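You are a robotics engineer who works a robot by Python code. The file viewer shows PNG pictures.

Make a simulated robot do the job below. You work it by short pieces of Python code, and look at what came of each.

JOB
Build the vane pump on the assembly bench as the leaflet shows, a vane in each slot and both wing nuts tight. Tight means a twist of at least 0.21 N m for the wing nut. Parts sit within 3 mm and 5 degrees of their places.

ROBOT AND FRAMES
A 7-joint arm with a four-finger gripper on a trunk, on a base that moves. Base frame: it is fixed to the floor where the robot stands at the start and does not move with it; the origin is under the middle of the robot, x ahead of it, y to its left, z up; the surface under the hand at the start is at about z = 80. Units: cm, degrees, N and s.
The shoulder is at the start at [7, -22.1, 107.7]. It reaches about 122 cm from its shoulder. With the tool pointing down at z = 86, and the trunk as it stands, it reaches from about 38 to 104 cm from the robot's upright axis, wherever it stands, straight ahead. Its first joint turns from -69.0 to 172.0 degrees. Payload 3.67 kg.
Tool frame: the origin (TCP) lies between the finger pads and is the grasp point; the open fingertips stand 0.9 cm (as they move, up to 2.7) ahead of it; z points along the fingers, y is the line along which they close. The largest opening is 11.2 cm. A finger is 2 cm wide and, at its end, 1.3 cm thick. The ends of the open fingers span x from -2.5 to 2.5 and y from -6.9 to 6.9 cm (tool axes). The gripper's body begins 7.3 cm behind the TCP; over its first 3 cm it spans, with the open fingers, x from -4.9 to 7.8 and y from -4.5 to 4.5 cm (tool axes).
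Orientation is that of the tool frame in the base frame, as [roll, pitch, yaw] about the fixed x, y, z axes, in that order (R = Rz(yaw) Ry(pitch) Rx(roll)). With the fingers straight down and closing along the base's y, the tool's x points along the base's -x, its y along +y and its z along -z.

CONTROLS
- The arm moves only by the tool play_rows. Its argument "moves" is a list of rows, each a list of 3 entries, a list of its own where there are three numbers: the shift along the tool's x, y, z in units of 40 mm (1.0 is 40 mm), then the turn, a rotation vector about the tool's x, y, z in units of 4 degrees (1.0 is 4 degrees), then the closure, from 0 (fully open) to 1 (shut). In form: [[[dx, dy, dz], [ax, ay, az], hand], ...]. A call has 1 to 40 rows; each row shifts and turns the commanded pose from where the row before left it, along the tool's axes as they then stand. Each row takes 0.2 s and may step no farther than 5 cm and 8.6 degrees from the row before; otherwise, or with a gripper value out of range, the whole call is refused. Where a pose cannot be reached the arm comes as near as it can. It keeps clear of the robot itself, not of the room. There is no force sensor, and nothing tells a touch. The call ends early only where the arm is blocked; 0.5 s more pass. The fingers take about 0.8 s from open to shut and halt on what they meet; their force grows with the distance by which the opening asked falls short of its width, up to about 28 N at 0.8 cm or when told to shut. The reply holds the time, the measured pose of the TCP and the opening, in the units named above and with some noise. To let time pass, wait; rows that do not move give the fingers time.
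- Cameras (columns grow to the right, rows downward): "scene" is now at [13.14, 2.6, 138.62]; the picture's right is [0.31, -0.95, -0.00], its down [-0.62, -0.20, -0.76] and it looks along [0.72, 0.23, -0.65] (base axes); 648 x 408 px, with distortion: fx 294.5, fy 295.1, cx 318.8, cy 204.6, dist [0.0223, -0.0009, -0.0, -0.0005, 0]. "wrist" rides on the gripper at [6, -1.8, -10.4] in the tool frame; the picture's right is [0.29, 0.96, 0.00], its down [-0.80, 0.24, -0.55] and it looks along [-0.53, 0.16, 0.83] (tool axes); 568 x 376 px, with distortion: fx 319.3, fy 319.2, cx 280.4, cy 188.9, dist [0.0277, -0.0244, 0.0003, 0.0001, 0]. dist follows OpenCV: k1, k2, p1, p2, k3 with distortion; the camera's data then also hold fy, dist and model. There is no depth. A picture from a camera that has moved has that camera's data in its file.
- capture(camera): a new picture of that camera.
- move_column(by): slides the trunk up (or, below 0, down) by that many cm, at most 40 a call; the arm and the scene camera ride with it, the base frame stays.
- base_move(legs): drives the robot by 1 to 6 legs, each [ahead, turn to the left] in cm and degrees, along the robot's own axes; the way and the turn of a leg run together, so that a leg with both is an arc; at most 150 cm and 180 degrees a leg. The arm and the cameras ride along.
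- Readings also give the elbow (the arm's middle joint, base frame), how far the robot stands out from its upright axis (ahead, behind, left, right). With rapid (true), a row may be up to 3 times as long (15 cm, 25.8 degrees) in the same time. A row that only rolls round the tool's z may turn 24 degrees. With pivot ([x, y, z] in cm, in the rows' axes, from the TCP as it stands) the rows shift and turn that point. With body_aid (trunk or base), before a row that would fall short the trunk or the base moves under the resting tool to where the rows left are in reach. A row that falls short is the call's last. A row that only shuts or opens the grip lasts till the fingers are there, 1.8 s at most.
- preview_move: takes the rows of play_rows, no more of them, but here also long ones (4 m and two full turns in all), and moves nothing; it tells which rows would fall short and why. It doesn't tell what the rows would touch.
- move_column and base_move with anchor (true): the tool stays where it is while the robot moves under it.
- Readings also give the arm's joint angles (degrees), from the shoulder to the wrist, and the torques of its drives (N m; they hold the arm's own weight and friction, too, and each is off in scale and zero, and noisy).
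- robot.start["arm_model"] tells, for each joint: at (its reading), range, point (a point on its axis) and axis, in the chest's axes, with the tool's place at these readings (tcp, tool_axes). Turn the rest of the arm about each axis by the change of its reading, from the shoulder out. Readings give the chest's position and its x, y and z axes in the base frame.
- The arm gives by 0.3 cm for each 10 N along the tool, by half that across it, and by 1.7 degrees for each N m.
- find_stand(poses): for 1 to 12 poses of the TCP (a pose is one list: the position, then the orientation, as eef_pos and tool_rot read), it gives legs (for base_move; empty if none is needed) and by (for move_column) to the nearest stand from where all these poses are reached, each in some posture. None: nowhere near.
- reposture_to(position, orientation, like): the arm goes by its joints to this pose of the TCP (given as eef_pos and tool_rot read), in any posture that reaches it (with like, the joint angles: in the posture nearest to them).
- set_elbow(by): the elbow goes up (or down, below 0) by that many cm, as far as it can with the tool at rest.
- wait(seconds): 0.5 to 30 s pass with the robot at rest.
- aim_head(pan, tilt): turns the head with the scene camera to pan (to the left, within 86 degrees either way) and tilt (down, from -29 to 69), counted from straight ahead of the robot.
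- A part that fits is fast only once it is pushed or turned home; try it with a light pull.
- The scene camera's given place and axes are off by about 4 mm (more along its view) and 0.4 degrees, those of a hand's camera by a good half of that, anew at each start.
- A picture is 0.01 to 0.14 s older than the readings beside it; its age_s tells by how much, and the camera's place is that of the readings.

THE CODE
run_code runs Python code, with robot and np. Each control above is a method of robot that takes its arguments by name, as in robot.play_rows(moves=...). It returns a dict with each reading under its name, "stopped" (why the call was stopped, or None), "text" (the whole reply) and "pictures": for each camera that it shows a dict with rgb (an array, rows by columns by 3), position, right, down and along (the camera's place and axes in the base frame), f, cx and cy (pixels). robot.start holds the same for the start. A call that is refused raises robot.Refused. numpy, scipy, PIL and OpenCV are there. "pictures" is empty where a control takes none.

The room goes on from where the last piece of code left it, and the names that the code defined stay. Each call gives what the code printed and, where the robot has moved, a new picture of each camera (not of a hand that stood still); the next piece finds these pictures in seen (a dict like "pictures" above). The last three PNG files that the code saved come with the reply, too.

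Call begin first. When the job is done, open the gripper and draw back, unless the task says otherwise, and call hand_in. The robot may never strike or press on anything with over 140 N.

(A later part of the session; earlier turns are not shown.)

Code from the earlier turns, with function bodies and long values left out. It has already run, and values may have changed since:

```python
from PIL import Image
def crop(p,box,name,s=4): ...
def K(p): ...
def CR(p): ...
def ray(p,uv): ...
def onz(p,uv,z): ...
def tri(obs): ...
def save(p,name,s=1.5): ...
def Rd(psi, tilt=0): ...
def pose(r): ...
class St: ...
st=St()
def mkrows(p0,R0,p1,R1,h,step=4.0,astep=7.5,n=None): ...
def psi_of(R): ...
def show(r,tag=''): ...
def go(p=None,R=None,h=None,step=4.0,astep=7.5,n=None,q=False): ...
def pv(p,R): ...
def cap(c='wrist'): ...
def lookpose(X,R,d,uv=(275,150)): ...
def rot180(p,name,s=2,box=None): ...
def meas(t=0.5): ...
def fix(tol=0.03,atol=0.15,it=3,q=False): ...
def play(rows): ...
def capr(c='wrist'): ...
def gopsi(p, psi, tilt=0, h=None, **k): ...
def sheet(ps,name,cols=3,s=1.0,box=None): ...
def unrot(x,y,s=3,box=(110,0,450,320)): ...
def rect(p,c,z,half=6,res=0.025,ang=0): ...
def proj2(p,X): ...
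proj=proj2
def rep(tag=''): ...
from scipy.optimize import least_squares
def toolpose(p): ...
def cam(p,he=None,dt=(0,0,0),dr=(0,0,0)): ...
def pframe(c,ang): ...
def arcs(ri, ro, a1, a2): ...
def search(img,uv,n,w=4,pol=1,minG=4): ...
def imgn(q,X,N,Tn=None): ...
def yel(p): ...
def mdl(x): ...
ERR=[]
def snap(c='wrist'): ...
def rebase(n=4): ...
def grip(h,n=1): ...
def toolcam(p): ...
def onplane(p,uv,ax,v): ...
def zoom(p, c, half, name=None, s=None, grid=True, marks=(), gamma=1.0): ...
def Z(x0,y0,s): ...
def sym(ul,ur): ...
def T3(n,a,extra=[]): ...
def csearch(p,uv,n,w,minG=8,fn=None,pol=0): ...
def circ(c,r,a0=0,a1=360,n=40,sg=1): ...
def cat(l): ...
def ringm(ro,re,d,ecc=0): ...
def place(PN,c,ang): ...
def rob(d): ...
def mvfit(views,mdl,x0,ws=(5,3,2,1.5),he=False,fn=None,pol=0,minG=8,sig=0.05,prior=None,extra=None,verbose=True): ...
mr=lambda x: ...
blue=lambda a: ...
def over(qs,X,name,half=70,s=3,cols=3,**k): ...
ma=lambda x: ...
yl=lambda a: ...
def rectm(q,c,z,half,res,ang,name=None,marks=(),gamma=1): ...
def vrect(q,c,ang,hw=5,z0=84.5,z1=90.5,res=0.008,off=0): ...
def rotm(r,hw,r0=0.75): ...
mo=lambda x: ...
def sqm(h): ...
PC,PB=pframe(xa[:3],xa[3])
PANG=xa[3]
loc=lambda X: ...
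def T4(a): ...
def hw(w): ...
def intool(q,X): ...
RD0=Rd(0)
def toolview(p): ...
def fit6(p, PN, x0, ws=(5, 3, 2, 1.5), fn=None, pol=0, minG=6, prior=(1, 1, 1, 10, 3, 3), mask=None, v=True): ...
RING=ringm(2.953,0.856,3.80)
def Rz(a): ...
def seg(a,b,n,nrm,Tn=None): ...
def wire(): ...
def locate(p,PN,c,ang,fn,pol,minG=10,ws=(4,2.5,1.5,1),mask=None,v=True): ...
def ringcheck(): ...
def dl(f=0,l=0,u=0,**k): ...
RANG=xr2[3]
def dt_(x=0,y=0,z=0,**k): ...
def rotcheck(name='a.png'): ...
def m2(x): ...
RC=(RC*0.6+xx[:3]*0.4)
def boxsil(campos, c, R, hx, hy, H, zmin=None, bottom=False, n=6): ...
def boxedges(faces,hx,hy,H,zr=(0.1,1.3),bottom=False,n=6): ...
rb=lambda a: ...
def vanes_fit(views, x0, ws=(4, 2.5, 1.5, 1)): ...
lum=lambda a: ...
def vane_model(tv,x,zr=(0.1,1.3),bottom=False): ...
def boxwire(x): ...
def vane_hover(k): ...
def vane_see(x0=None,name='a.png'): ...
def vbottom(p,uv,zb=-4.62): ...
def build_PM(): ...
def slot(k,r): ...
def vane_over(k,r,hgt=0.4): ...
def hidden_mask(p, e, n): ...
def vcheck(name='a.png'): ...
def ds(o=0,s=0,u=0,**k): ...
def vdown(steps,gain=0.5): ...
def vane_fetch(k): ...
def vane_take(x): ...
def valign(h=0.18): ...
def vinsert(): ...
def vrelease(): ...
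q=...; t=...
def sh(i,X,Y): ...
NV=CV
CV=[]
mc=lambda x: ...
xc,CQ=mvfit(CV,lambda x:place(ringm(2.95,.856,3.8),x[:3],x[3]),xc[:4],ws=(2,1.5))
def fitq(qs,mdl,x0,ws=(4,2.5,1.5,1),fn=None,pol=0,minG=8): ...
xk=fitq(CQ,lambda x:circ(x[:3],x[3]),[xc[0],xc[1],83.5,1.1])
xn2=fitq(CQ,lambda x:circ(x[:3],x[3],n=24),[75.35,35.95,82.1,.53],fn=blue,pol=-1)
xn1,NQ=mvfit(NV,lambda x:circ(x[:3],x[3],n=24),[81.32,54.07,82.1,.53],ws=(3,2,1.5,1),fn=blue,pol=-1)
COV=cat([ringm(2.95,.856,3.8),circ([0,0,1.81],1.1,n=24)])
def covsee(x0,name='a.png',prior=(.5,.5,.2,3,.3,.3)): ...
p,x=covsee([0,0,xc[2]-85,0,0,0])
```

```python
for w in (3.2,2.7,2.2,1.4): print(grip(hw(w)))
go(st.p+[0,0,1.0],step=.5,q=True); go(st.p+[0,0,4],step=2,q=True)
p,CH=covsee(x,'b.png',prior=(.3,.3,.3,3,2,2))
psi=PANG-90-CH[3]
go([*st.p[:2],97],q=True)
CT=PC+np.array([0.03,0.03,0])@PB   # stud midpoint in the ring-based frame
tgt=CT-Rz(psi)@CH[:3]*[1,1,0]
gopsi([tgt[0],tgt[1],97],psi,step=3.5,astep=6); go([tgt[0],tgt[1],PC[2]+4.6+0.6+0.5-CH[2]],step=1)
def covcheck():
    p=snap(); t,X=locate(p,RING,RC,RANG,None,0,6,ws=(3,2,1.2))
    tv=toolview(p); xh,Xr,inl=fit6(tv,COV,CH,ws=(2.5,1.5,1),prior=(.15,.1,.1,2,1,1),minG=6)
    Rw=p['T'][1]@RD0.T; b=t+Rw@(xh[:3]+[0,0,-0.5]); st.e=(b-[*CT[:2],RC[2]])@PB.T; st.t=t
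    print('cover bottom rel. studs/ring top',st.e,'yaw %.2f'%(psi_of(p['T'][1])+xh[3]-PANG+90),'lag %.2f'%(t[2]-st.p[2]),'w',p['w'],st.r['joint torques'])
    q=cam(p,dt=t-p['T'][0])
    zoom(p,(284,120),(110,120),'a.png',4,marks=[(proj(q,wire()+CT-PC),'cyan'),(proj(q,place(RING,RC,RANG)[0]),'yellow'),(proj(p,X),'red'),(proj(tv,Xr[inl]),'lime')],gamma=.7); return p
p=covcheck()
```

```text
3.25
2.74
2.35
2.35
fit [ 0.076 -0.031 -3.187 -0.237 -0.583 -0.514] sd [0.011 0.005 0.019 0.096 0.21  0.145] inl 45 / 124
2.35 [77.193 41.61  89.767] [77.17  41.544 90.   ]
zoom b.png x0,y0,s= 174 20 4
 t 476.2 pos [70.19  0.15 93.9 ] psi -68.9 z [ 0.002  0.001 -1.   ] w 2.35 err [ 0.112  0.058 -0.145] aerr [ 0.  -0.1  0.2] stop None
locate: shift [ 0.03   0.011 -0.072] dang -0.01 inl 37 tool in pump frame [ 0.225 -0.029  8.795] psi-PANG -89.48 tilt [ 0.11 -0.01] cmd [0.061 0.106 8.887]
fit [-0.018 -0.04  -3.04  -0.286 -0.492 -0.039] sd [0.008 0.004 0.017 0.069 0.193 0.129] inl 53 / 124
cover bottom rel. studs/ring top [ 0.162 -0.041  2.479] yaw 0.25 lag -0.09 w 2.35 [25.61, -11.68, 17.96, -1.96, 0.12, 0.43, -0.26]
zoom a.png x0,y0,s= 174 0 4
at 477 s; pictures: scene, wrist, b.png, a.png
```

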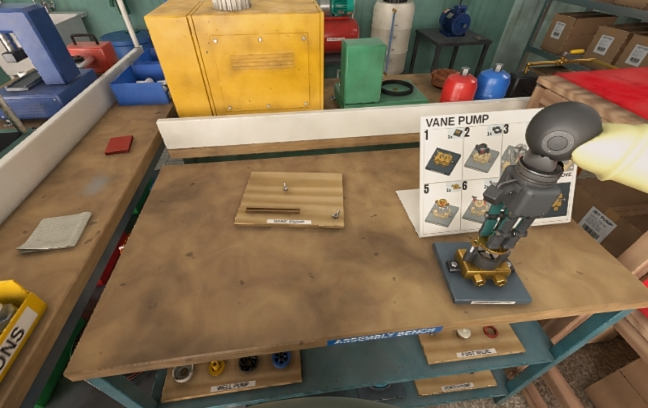

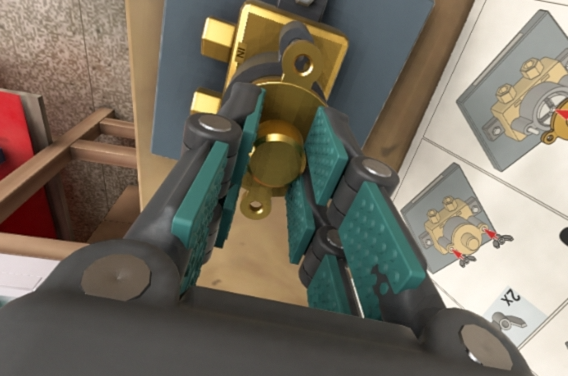

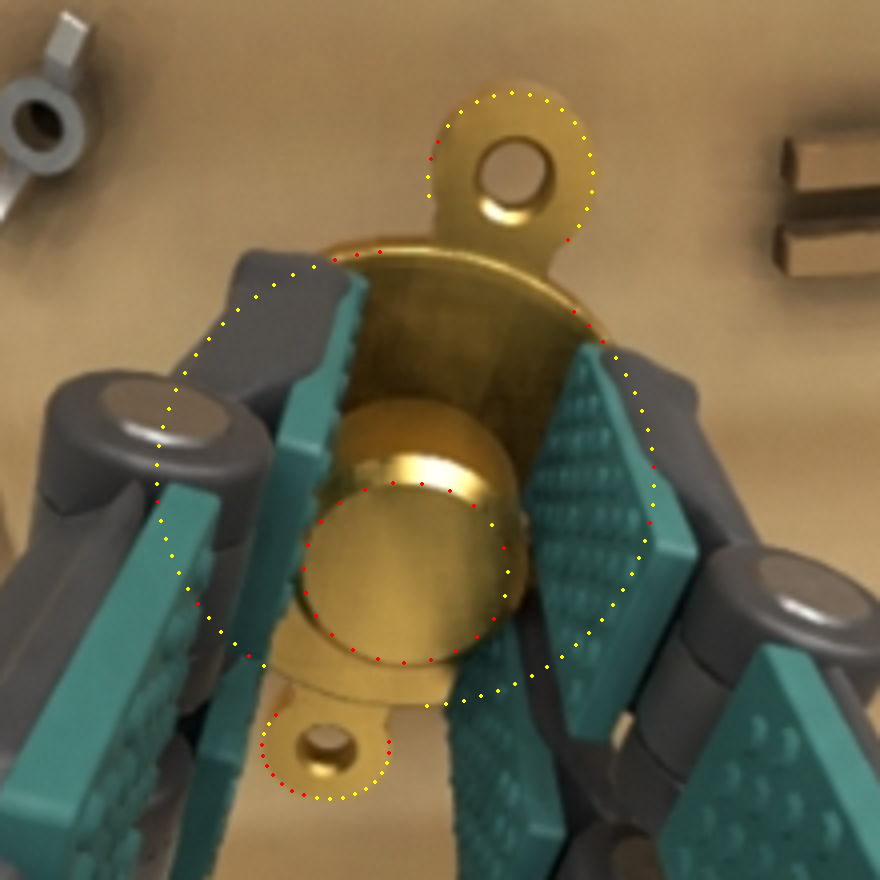

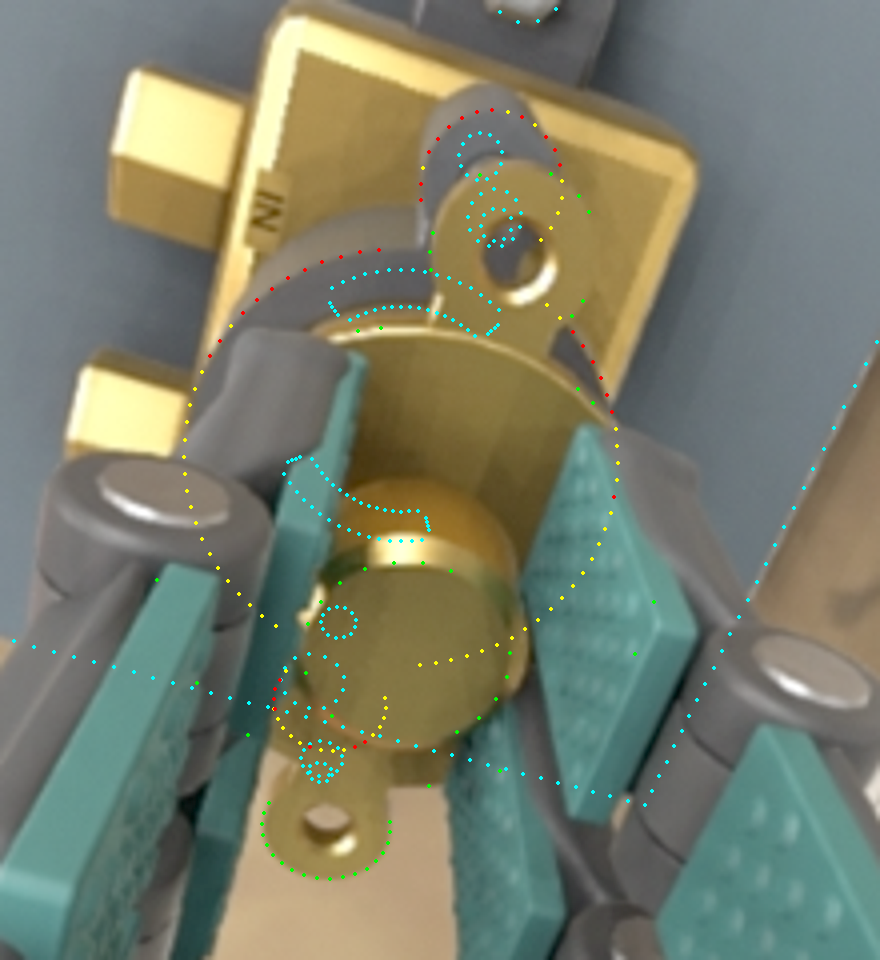

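```python
CH=np.array([-0.005,-0.02,-3.086,-0.25,0,0])
def covcheck():
    p=snap(); t,X=locate(p,RING,RC,RANG,None,0,6,ws=(3,2,1.2),v=False)
    tv=toolview(p); xh,Xr,inl=fit6(tv,COV,CH,ws=(1.5,1),prior=(.03,.03,.03,.5,.3,.3),minG=6,v=False)
    Rw=p['T'][1]@RD0.T; b=t+Rw@(CH[:3]+[0,0,-0.5]); st.e=(b-[*CT[:2],RC[2]])@PB.T; st.t=t
    print('cover bottom rel. studs/ring top',st.e,'yaw %.2f'%(psi_of(p['T'][1])+xh[3]-PANG+90),'lag %.2f'%(t[2]-st.p[2]),'inl',len(X),'inhand',xh-CH,'w',p['w'])
    q=cam(p,dt=t-p['T'][0])
    zoom(p,(284,120),(110,120),'a.png',4,marks=[(proj(p,X),'red'),(proj(tv,place(COV,CH[:3],CH[3])[0]),'lime')],gamma=.7); return p
dl(-0.14,0.04,-0.3); p=covcheck()
for i in range(3):
    e=st.e
    if np.abs(e[:2]).max()<0.06: break
    dl(-.7*e[0],-.7*e[1],min(0,2.0-e[2])); p=covcheck()
```

```text
cover bottom rel. studs/ring top [-0.018  0.012  2.181] yaw 0.18 lag -0.04 inl 32 inhand [-0.002 -0.011  0.027 -0.082 -0.149 -0.079] w 2.35
zoom a.png x0,y0,s= 174 0 4
at 478 s; pictures: scene, wrist, a.png
```

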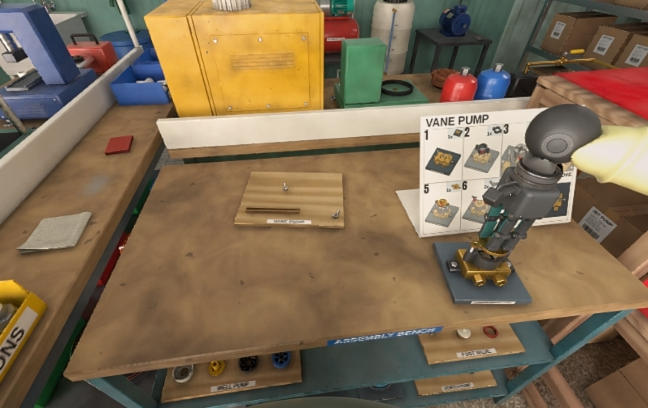

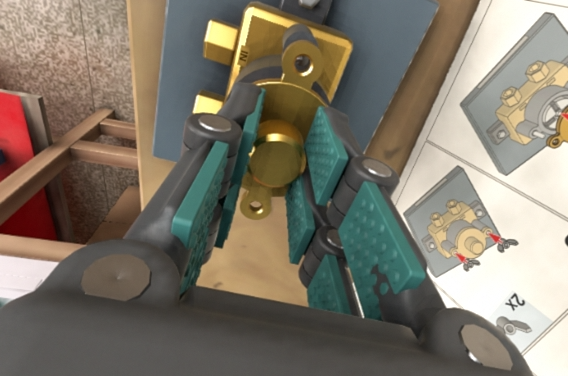

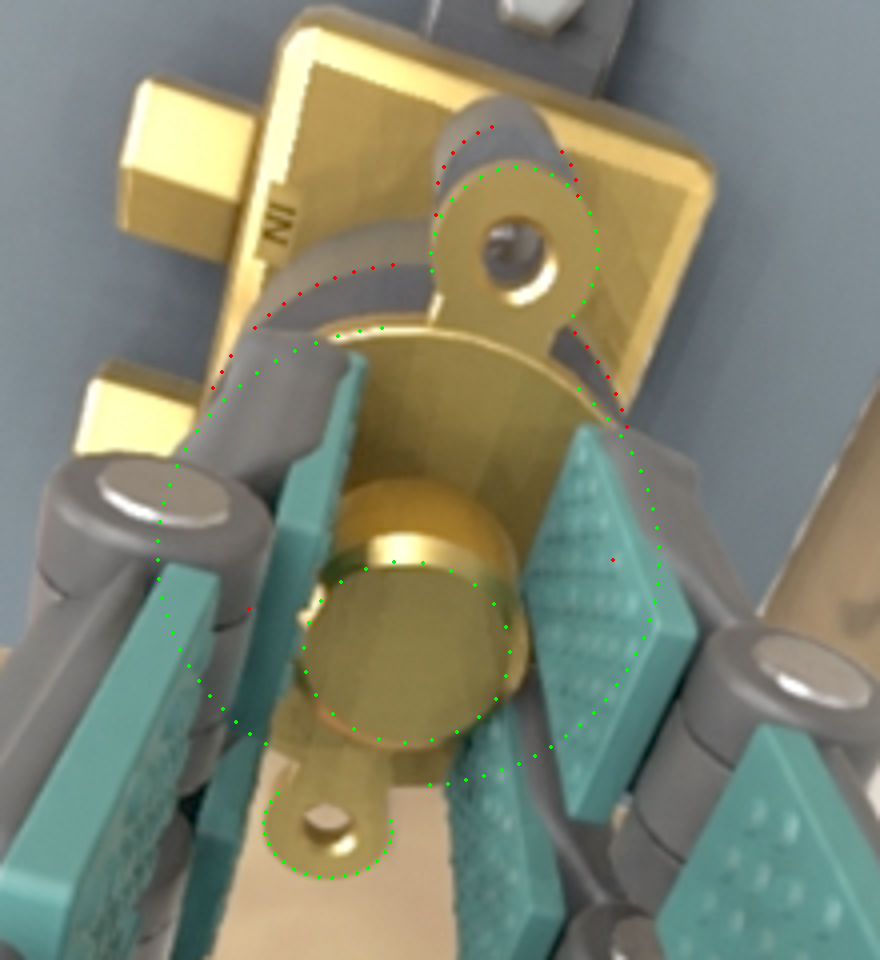

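```python
for d in (0.35,0.3,0.3,0.3):
    dl(0,0,-d,n=2); p=covcheck()
    if st.t[2]-st.p[2]>0.22: break
```

```text
cover bottom rel. studs/ring top [ 0.038 -0.031  1.835] yaw 0.17 lag -0.04 inl 33 inhand [-0.004 -0.012  0.036 -0.105 -0.069 -0.035] w 2.35
zoom a.png x0,y0,s= 174 0 4
cover bottom rel. studs/ring top [-0.018 -0.009  1.577] yaw 0.08 lag 0.00 inl 30 inhand [-0.007 -0.013  0.036 -0.081 -0.196 -0.056] w 2.35
zoom a.png x0,y0,s= 174 0 4
cover bottom rel. studs/ring top [0.051 0.009 0.954] yaw 0.20 lag -0.32 inl 34 inhand [-0.001 -0.012  0.03  -0.08  -0.116 -0.063] w 2.35
zoom a.png x0,y0,s= 174 0 4
cover bottom rel. studs/ring top [-0.021  0.197  0.901] yaw 0.22 lag -0.07 inl 32 inhand [-0.002 -0.015  0.033 -0.058 -0.105 -0.009] w 2.35
zoom a.png x0,y0,s= 174 0 4
at 483 s; pictures: scene, wrist, a.png
```

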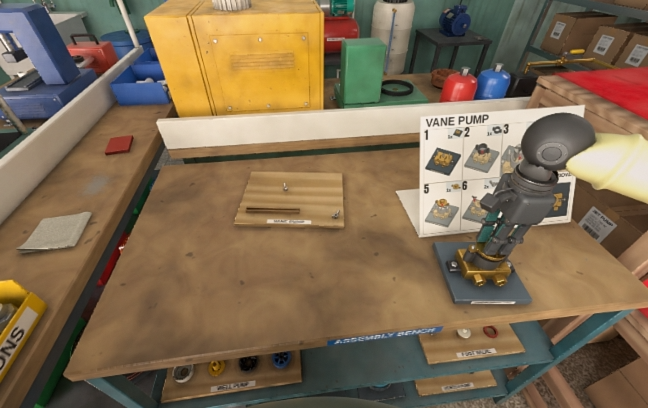

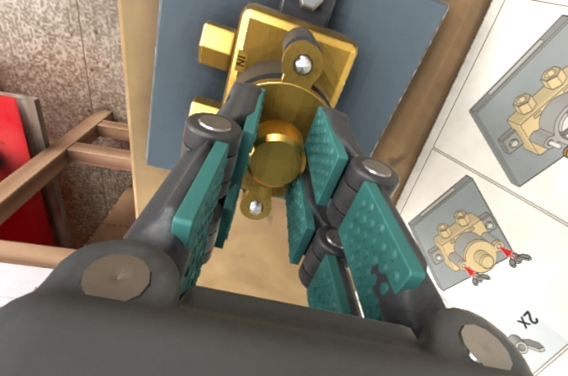

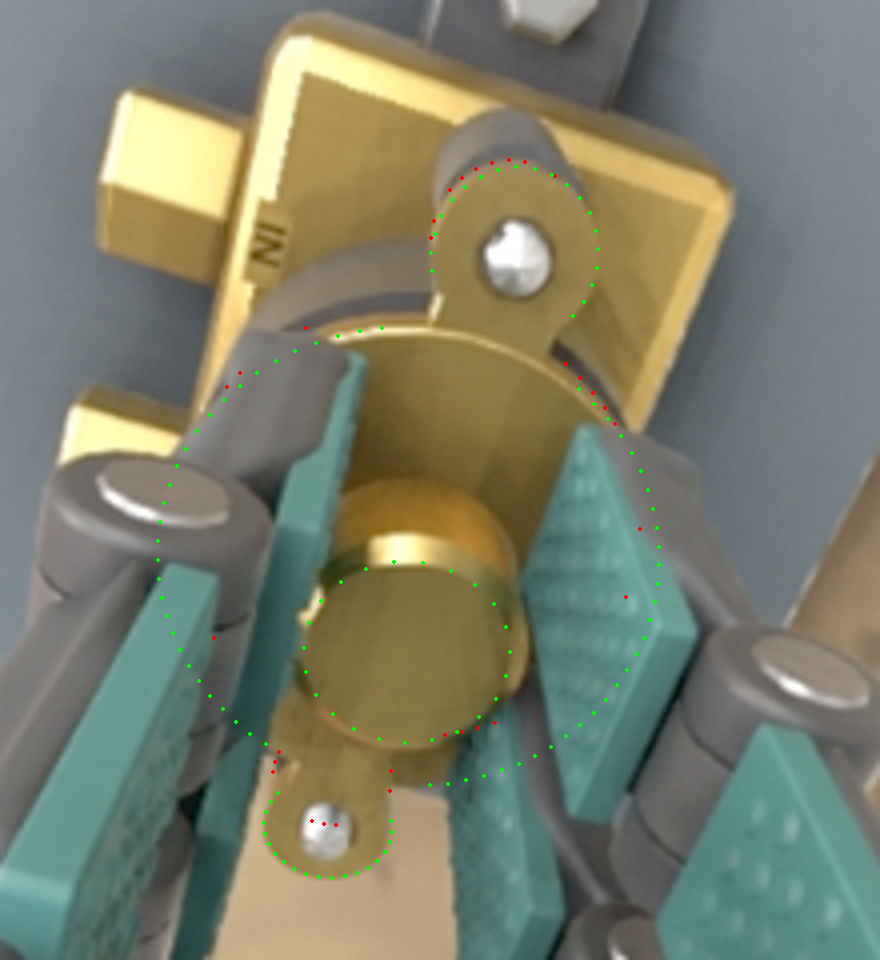

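```python
print(st.p[2]+CH[2]-0.5-RC[2])
for d in (0.5,0.35,0.25):
    dl(0,0,-d,n=2); p=snap(); print(p['T'][0][2]-st.p[2], p['T'][0][2]+CH[2]-0.5-RC[2],st.r['joint torques'])
grip(hw(2.8)); grip(hw(4.0)); go(st.p+[0,0,4],step=1.5,q=True); grip(0)
KV=[]
for psi,tilt,d in [(-69.4,-15,17.5),(-159.4,0,18),(-249.4,-15,17.5),(-115,-25,17.5),(20.6,-25,17.5),(20.6,0,18),(-69.4,10,19)]:
    R=Rd(psi,tilt);P=lookpose(PC+[0,0,3.5],R,d,(275,150)); 
    gopsi([P[0],P[1],max(P[2],95)],psi,tilt); go(P,q=True); p=snap(); KV.append(p)
xk2,KQ=mvfit(KV,lambda x:place(COV,x[:3],x[3]),[*CT[:2],RC[2]+.5,PANG+90],ws=(3,2,1.5))
print(loc(xk2[:3]),xk2[3]-90-PANG)
over(KQ[:6],place(COV,xk2[:3],xk2[3])[0],'b.png',110,2)
sheet([vrect(KQ[i],xk2,xk2[3]-90,z0=87,z1=91,res=.008) for i in (1,5)],'a.png',1)
```

```text
0.9751001276982834
-0.12542741688471892 0.34967271081356444 [25.09, -10.77, 17.96, -2.26, -0.22, 0.28, -0.27]
0.011801928062482148 0.1369020557607712 [24.78, -10.48, 18.38, -0.73, 0.03, 0.6, -0.32]
0.2609429938795529 0.13604312157784193 [21.56, -10.47, 14.84, -0.52, 0.04, -0.11, -0.32]
cost 311.0 n 762 [ 70.063  -0.038  88.588 110.575] sd [0.019 0.019 0.02  0.029]
dt [[0.01, -0.01, -0.01], [-0.09, -0.03, 0.09], [-0.06, 0.07, -0.06], [0.04, -0.02, 0.01], [0.04, -0.05, -0.04], [0.01, 0.01, 0.01], [0.05, 0.03, -0.0]]
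[ 0.002 -0.011  3.43 ] -0.038668059706516544
at 517 s; pictures: scene, wrist, b.png, a.png
```

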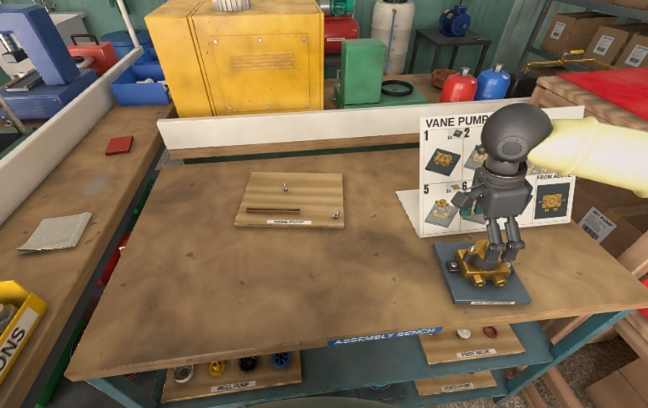

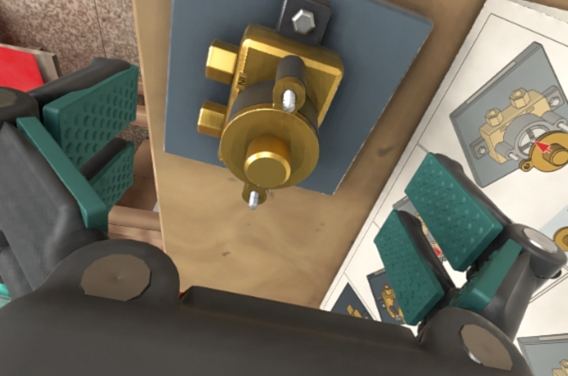

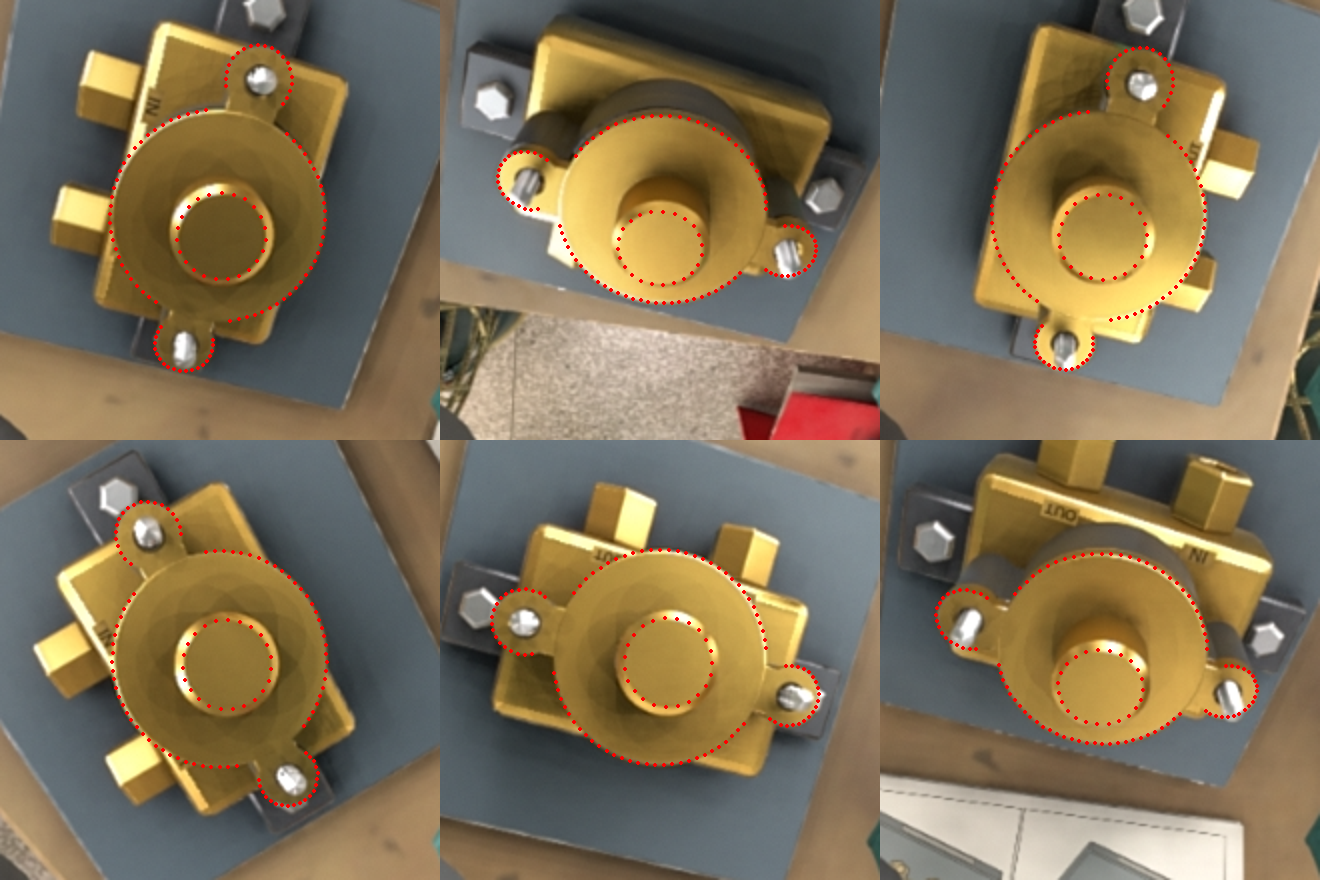

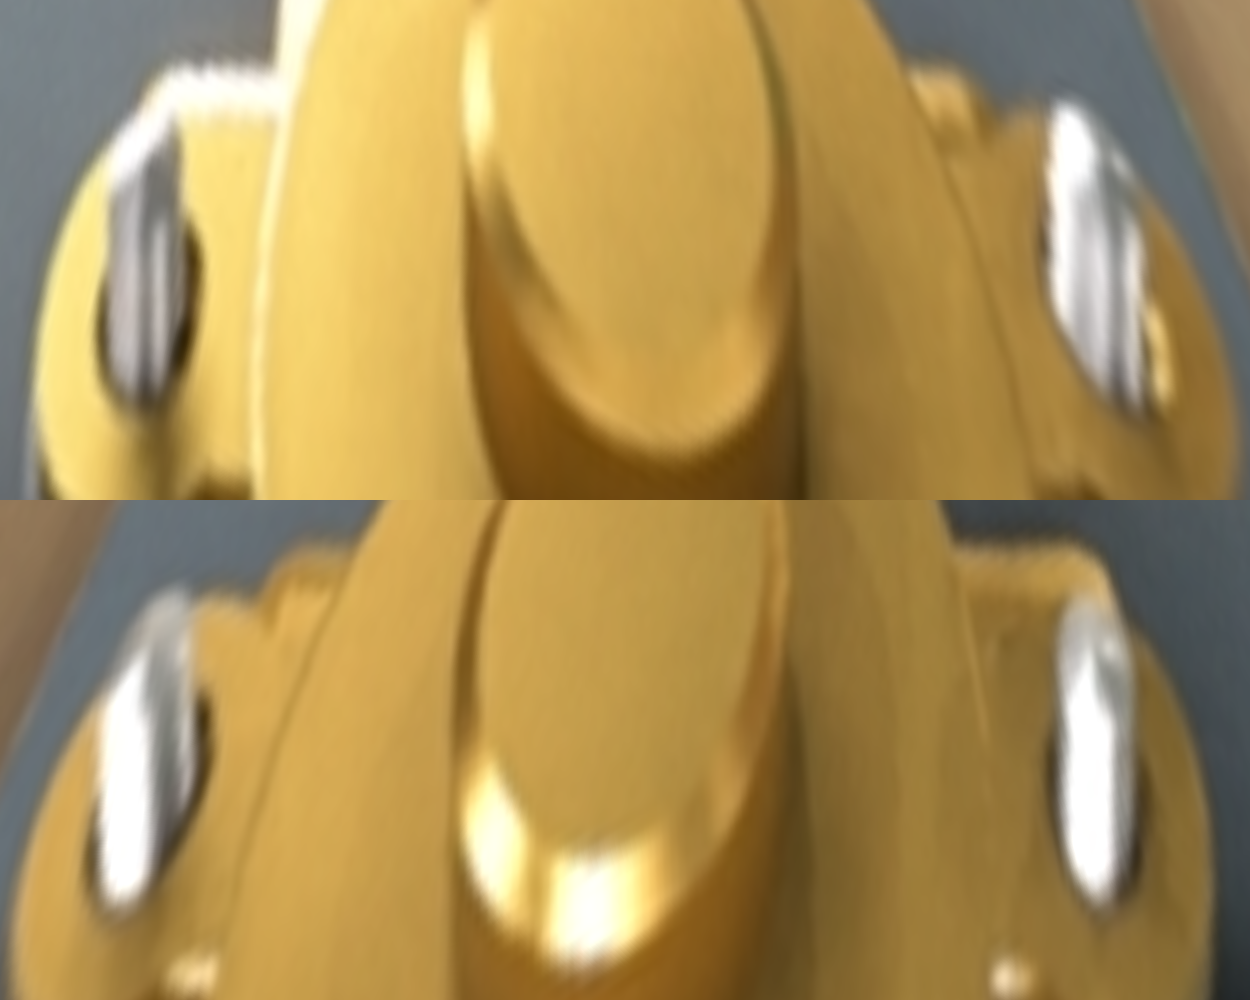

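```python
KC=xk2[:3].copy(); KANG=xk2[3]
go(st.p+[0,0,3],q=True)
R=Rd(-15,35);P=lookpose(KC,R,21,(275,150)); print(P); pv(P,R)
gopsi([P[0],P[1],98],-15,20); gopsi(P,-15,35); p=snap(); print(st.r['joint angles'])
t,X=locate(p,COV,KC,KANG,None,0,6); q=cam(p,dt=t-p['T'][0]); SIDE0=q
zoom(p,(280,150),(100,70),'a.png',6,gamma=.8)
Image.fromarray(vrect(q,KC,KANG-90,z0=84.5,z1=91,res=.008)).save('b.png')
```

```text
[62.964  1.404 93.642]
would fall short: row 5, 6, 7, 8 (row 5: joint 4 at its end (1 is at the shoulder); short by 0.9 cm and 7.0 degrees; the last pose is in reach with the trunk moved by -25.0 cm; with body_aid the robot looks for a place from which the rows are in reach)
STOPPED t: 519.4
eef_pos: [64.79, 1.66, 97.73]
tool_rot: [179.1, 16.9, 148.9]
width: 11.18
joint angles: [124.1, 80.5, 72.5, 143.9, 90.7, 102.5, -62.6]
joint torques: [22.49, -14.35, 14.52, -5.13, -0.5, 0.73, -0.41]
elbow: [54.89, -42.62, 113.73]
out of reach, approached as far as the arm can: row 6 (row 6: joint 4 at its end (1 is at the shoulder); short by 0.4 cm and 3.0 degrees)
joints allow a turn about the tool's z of: [230.0, -110.0]
trunk travel left (down, up): [-52.5, 31.5]
robot x, y, heading: [7.39, 15.4, 25.6]
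stands out: [53.2, 28.0, 30.0, 81.1]
chest position: [7.35, 15.45, 107.83]
chest axes: [[0.9023, 0.4311, -0.0003], [-0.4311, 0.9023, 0.0006], [0.0006, -0.0004, 1.0]]
head pan, tilt: [-5.0, 42.0]
Traceback (most recent call last):
  File "code66", line 5, in <module>
    gopsi([P[0],P[1],98],-15,20); gopsi(P,-15,35); p=snap(); print(st.r['joint angles'])
    ~~~~~^^^^^^^^^^^^^^^^^^^^^^^
  File "code12", line 28, in gopsi
    r=go(p0+(p-p0)*i/n,Rd(a0+(psi-a0)*i/n,tilt),h,q=True,**k)
  File "code6", line 28, in go
    r=play(mkrows(st.p,st.R,p,R,h,step,astep,n)); st.p,st.R,st.h=p,R,h
  File "code12", line 16, in play
    print('STOPPED',r['text']); st.p,st.R=pose(r); raise RuntimeError('short')
                                                   ^^^^^^^^^^^^^^^^^^^^^^^^^^^
RuntimeError: short
at 519 s; pictures: scene, wrist
```

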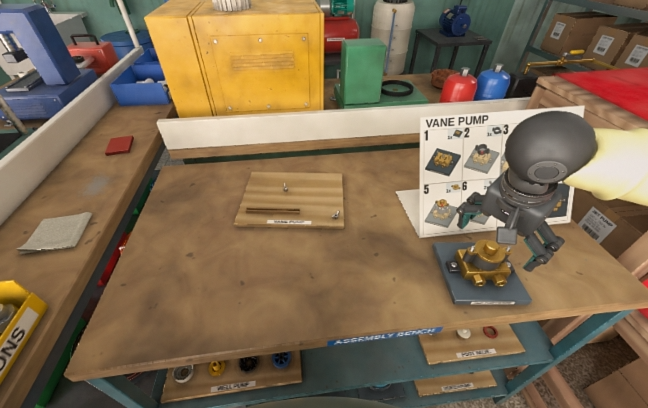

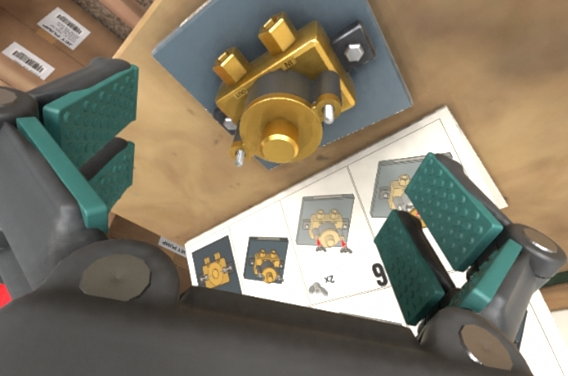

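```python
st.psi=psi_of(st.R); ERR.clear()
for P,psi in [([69,4,99],-50),([70,6,98],-70),([69,7,99],-90),([70,8,98],-110)]:
    gopsi(P,psi); p=snap(); print(ERR[-1])
rebase(4)
R=Rd(-125,30);P=lookpose(KC,R,21,(275,150)); print(P); pv(P,R)
```

```text
[ 0.097  0.075  0.144  0.027 -0.286 -0.036]
[ 0.128  0.02   0.21  -0.084 -0.16   0.091]
[ 0.115  0.087  0.068 -0.09   0.013  0.216]
[ 0.041  0.049  0.237  0.067 -0.139 -0.007]
rebase [ 0.095  0.058  0.165 -0.02  -0.143  0.066]
[73.578  5.757 94.253]
every row is in reach
at 526 s; pictures: scene, wrist
```

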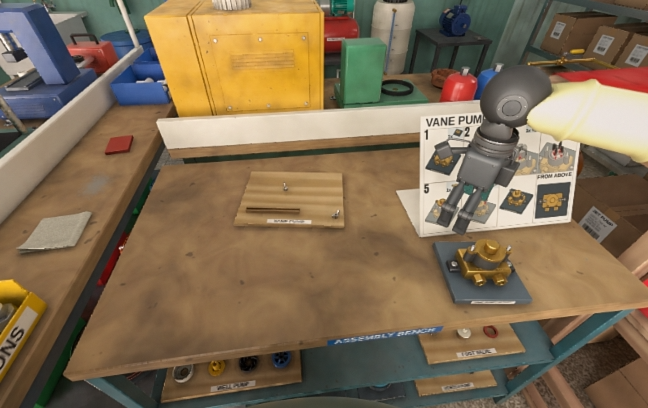

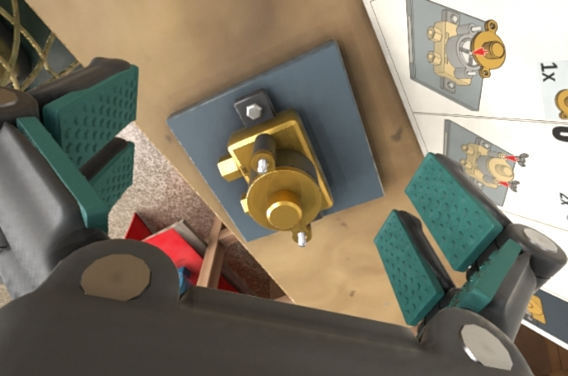

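```python
gopsi([68,8,98],-55)
R=Rd(-55,30);P=lookpose(KC,R,21,(275,150)); print(P)
r=robot.preview_move(moves=mkrows(st.p,st.R,P,R,st.h)); print(r['text'])
if 'every row' in r['text']:
    go(P,R); p=snap(); print(st.r['joint angles'])
    t,X=locate(p,COV,KC,KANG,None,0,6); q=cam(p,dt=t-p['T'][0]); SIDE0=q
    zoom(p,(280,150),(90,80),'a.png',6,gamma=.8)
    Image.fromarray(vrect(q,KC+Rz(KANG)@[3.8,0,0],-45,hw=2,z0=87.5,z1=91,res=.005)).save('b.png')
```

```text
[65.82   5.247 94.253]
every row is in reach
 t 529.0 pos [65.79  5.39 94.05] psi -54.6 z [ 0.284 -0.412 -0.866] w 11.18 err [-0.03   0.143 -0.203] aerr [-0.2  0.3  0.2] stop None
[122.3, 64.4, 62.7, 141.4, 87.0, 108.0, -27.8]
locate: shift [-0.056  0.154  0.203] dang -0.03 inl 91 tool in pump frame [-2.085  6.697  9.111] psi-PANG -75.39 tilt [  6.83 -27.81] cmd [-2.109  6.429  9.095]
zoom a.png x0,y0,s= 190 70 6
at 529 s; pictures: scene, wrist, a.png, b.png
```

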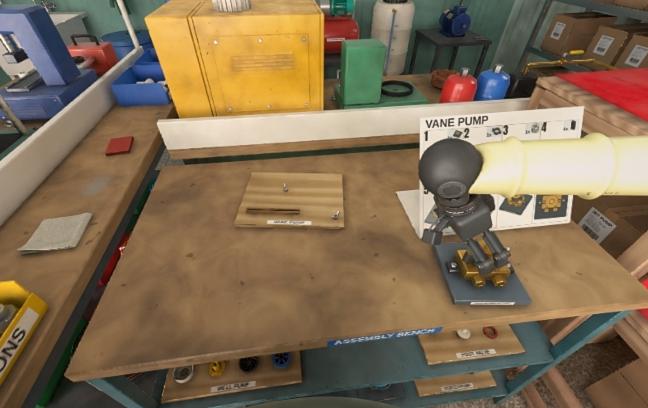

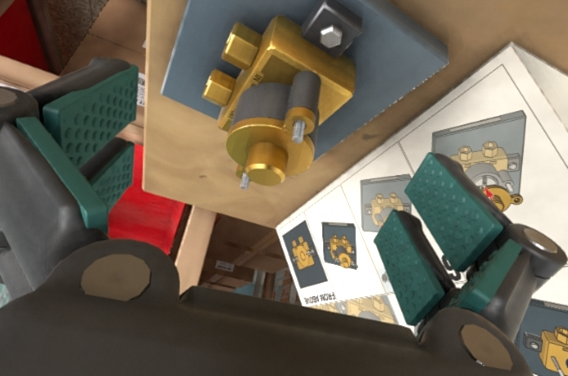

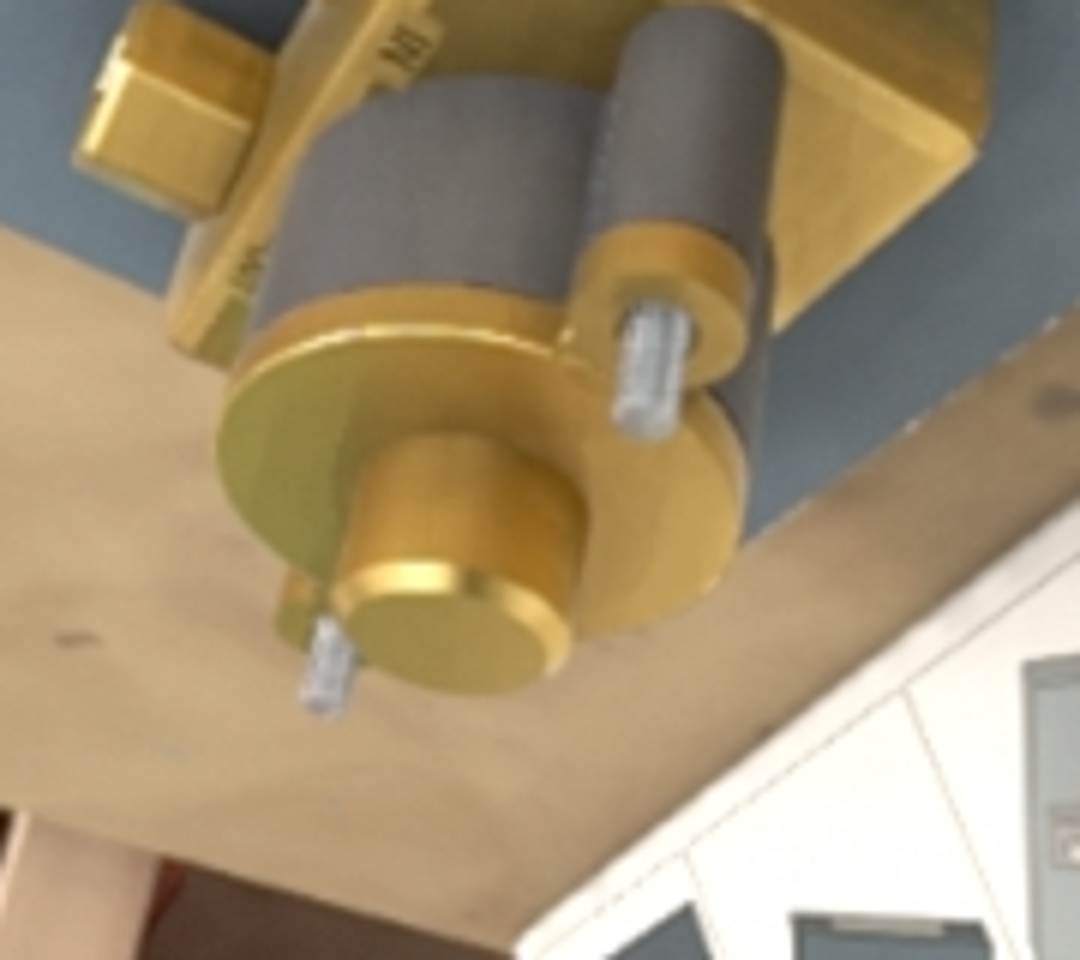

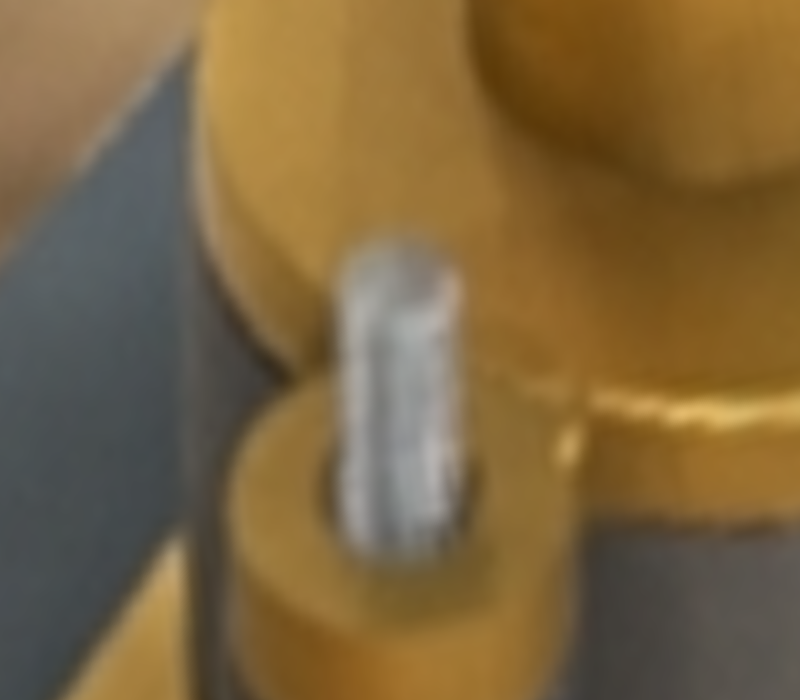

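```python
STUD=[KC+Rz(KANG)@[3.8,0,0],KC-Rz(KANG)@[3.8,0,0]]
from PIL import ImageDraw
ims=[]
for S in STUD:
    for q in [KQ[i] for i in (0,1,2,3,4,5)]:
        im=Image.fromarray(rect(q,S,KC[2]+1.08,.9,.0075,PANG)[0]); d=ImageDraw.Draw(im); d.ellipse([120-40,120-40,120+40,120+40],outline='red'); ims.append(np.array(im))
sheet(ims,'b.png',6)
gopsi([68,10,99],-55)
NUT_H,NUT_W=0.85,1.9
def nutm():
    l=[circ([0,0,0],0.6,35,145,10),circ([0,0,0],0.6,215,325,10),circ([0,0,0],0.31,0,345,16,sg=-1)]
    for s in (1,-1):
        for t in (1,-1):
            P,N,_=seg([s*1.12,t*.165,1.05],[s*1.48,t*.165,1.05],4,[0,t,0]); l.append((P,N))
        P,N,_=seg([s*1.55,-.08,1.05],[s*1.55,.08,1.05],3,[s,0,0]); l.append((P,N))
    return cat(l)
NUT=nutm()
xn1f,_=mvfit(NV[:5],lambda x:place(NUT,x[:3],x[3]),[*xn1[:3],33.7],ws=(2,1.5,1),fn=blue,pol=-1)
xn2f=fitq(CQ,lambda x:place(NUT,x[:3],x[3]),[*xn2[:3],-18.4],ws=(2,1.5,1),fn=blue,pol=-1)
def nutsee(x0,name='a.png',prior=(.3,.3,.05,3,.3,.3)):
    p=snap(); tv=toolview(p); x,X,inl=fit6(tv,NUT,x0,ws=(5,3,2,1.2),fn=blue,pol=-1,minG=6,prior=prior); print(p['w'],p['T'][0],st.p)
    zoom(p,(278,135),(55,60),name,8,marks=[(proj(tv,X),'yellow'),(proj(tv,X[inl]),'red')],gamma=.8); return p,x
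def nut_hover(n):
    zt=82.06+1.05-0.7+2.7
    gopsi([n[0],n[1],max(st.p[2],90)],n[3],h=hw(2.4),step=3.5,astep=6); go([n[0],n[1],87],step=2,q=True); go([n[0],n[1],zt],step=.7,q=True)
    return nutsee([0,0,82.06-zt,0,0,0])
p,x=nut_hover(xn1f)
```

```text
cost 61.5 n 225 [81.333 54.01  82.244 35.522] sd [0.023 0.025 0.039 0.202]
dt [[-0.01, 0.0, -0.03], [0.09, -0.02, -0.01], [-0.05, -0.05, 0.01], [0.05, 0.05, 0.02], [-0.07, 0.02, -0.0]]
[ 75.258  35.931  82.007 -18.811] 89.51327875892488
fit [-0.058 -0.18  -3.028 -1.427  0.634 -0.082] sd [0.02  0.006 0.042 0.299 0.242 0.296] inl 44 / 58
2.46 [81.277 54.127 85.137] [81.333 54.01  85.11 ]
zoom a.png x0,y0,s= 223 75 8
at 538 s; pictures: scene, wrist, b.png, a.png
```

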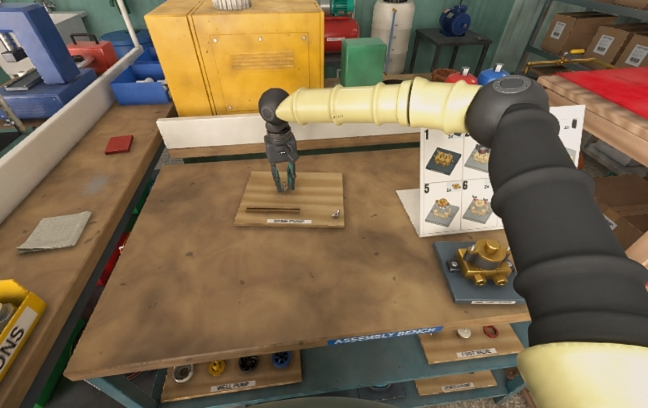

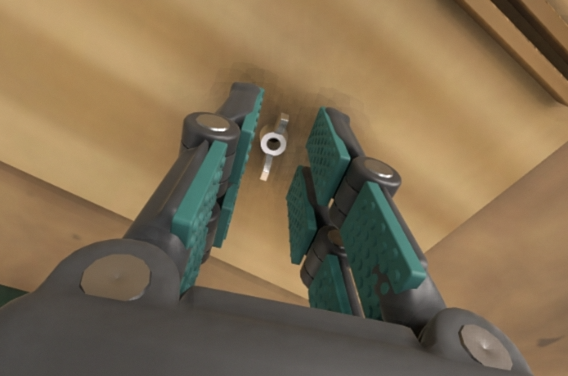

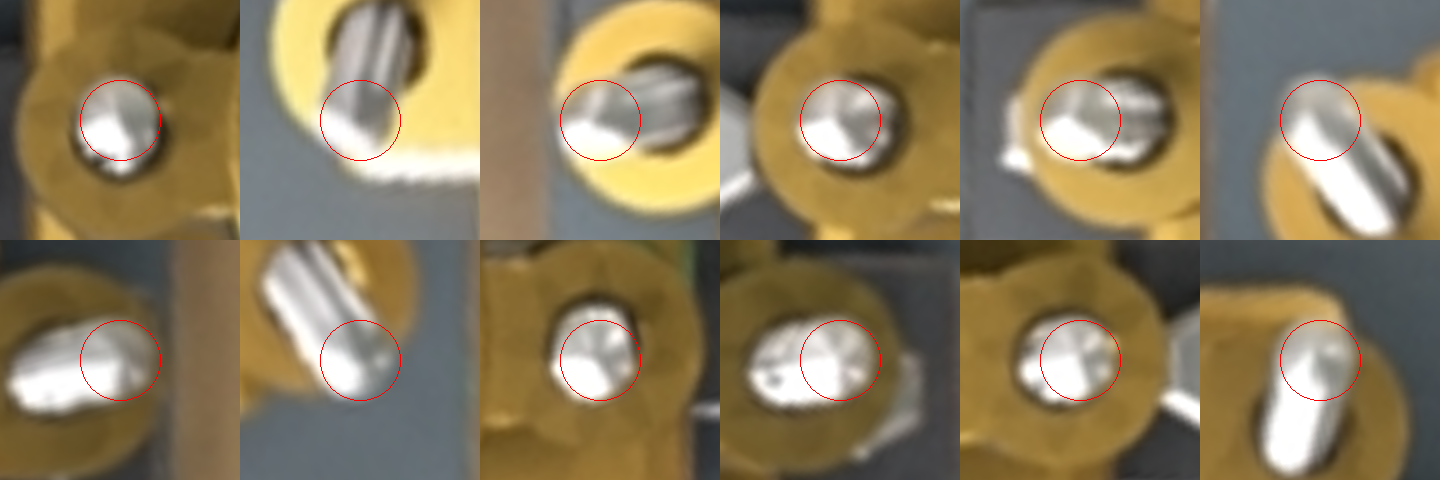

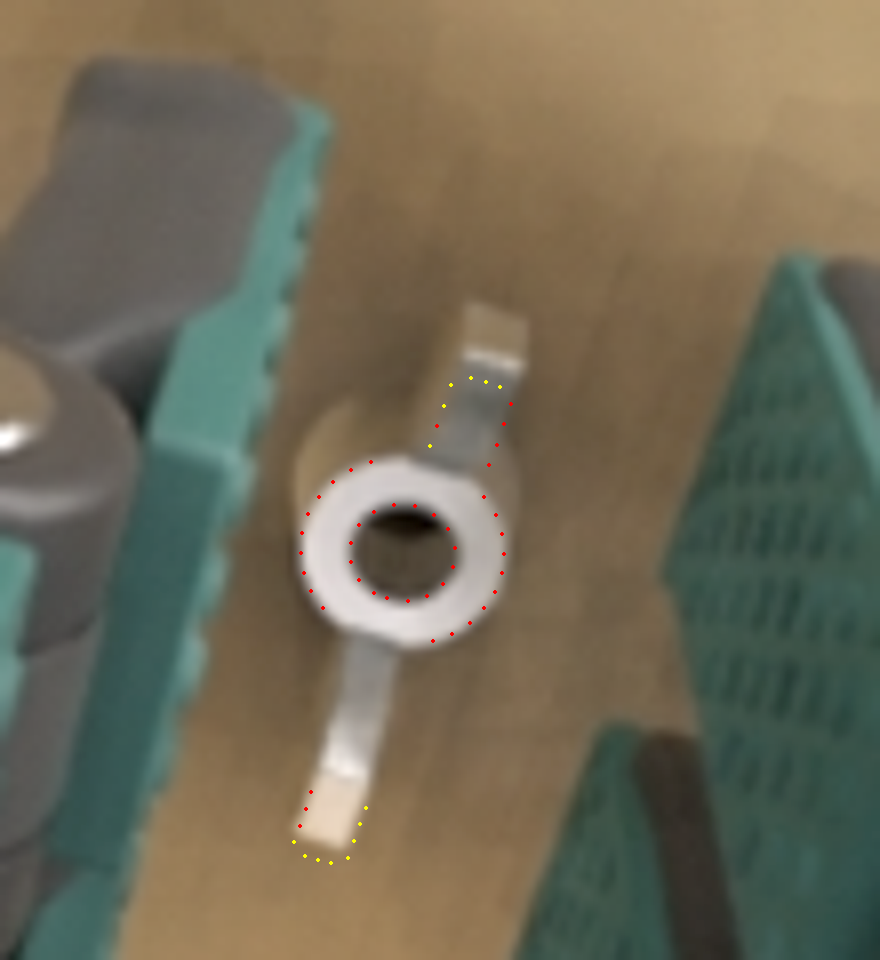

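```python
def nutm(hz=1.05,ro=1.55,ht=.165):
    l=[circ([0,0,0],0.6,35,145,10),circ([0,0,0],0.6,215,325,10),circ([0,0,0],0.31,0,345,16,sg=-1)]
    for s in (1,-1):
        for t in (1,-1):
            P,N,_=seg([s*1.15,t*ht,hz],[s*1.45,t*ht,hz],4,[0,t,0]); l.append((P,N))
        P,N,_=seg([s*ro,-.08,hz],[s*ro,.08,hz],3,[s,0,0]); l.append((P,N))
    return cat(l)
a,NQ=mvfit(NV,lambda x:place(nutm(*x[4:7]),x[:3],x[3]),[*xn1[:3],34,.85,1.55,.165],ws=(2,1.5,1),fn=blue,pol=-1)
b=fitq(CQ,lambda x:place(nutm(*x[4:7]),x[:3],x[3]),[*xn2[:3],-18.4,.85,1.55,.165],ws=(2,1.5,1),fn=blue,pol=-1)
ims=[vrect(NQ[i],a,a[3]+90,hw=2.2,z0=80.6,z1=83.6,res=.007) for i in (2,5)]+[vrect(CQ[i],b,b[3]+90,hw=2.2,z0=80.6,z1=83.6,res=.007) for i in (0,4)]
sheet([(255*(i/255.)**.8).astype(np.uint8) for i in ims],'a.png',2)
```

```text
cost 55.5 n 341 [81.32  54.001 82.213 33.632  0.813  1.594  0.162] sd [0.021 0.024 0.038 0.081 0.006 0.005 0.002]
dt [[-0.01, 0.0, 0.0], [0.08, -0.03, -0.04], [-0.06, -0.05, -0.03], [0.03, 0.03, 0.02], [-0.08, 0.0, -0.03], [0.05, 0.05, 0.07]]
[ 75.253  35.926  82.012 -18.194   0.814   1.63    0.171] 79.49499741932136
at 538 s; pictures: a.png
```

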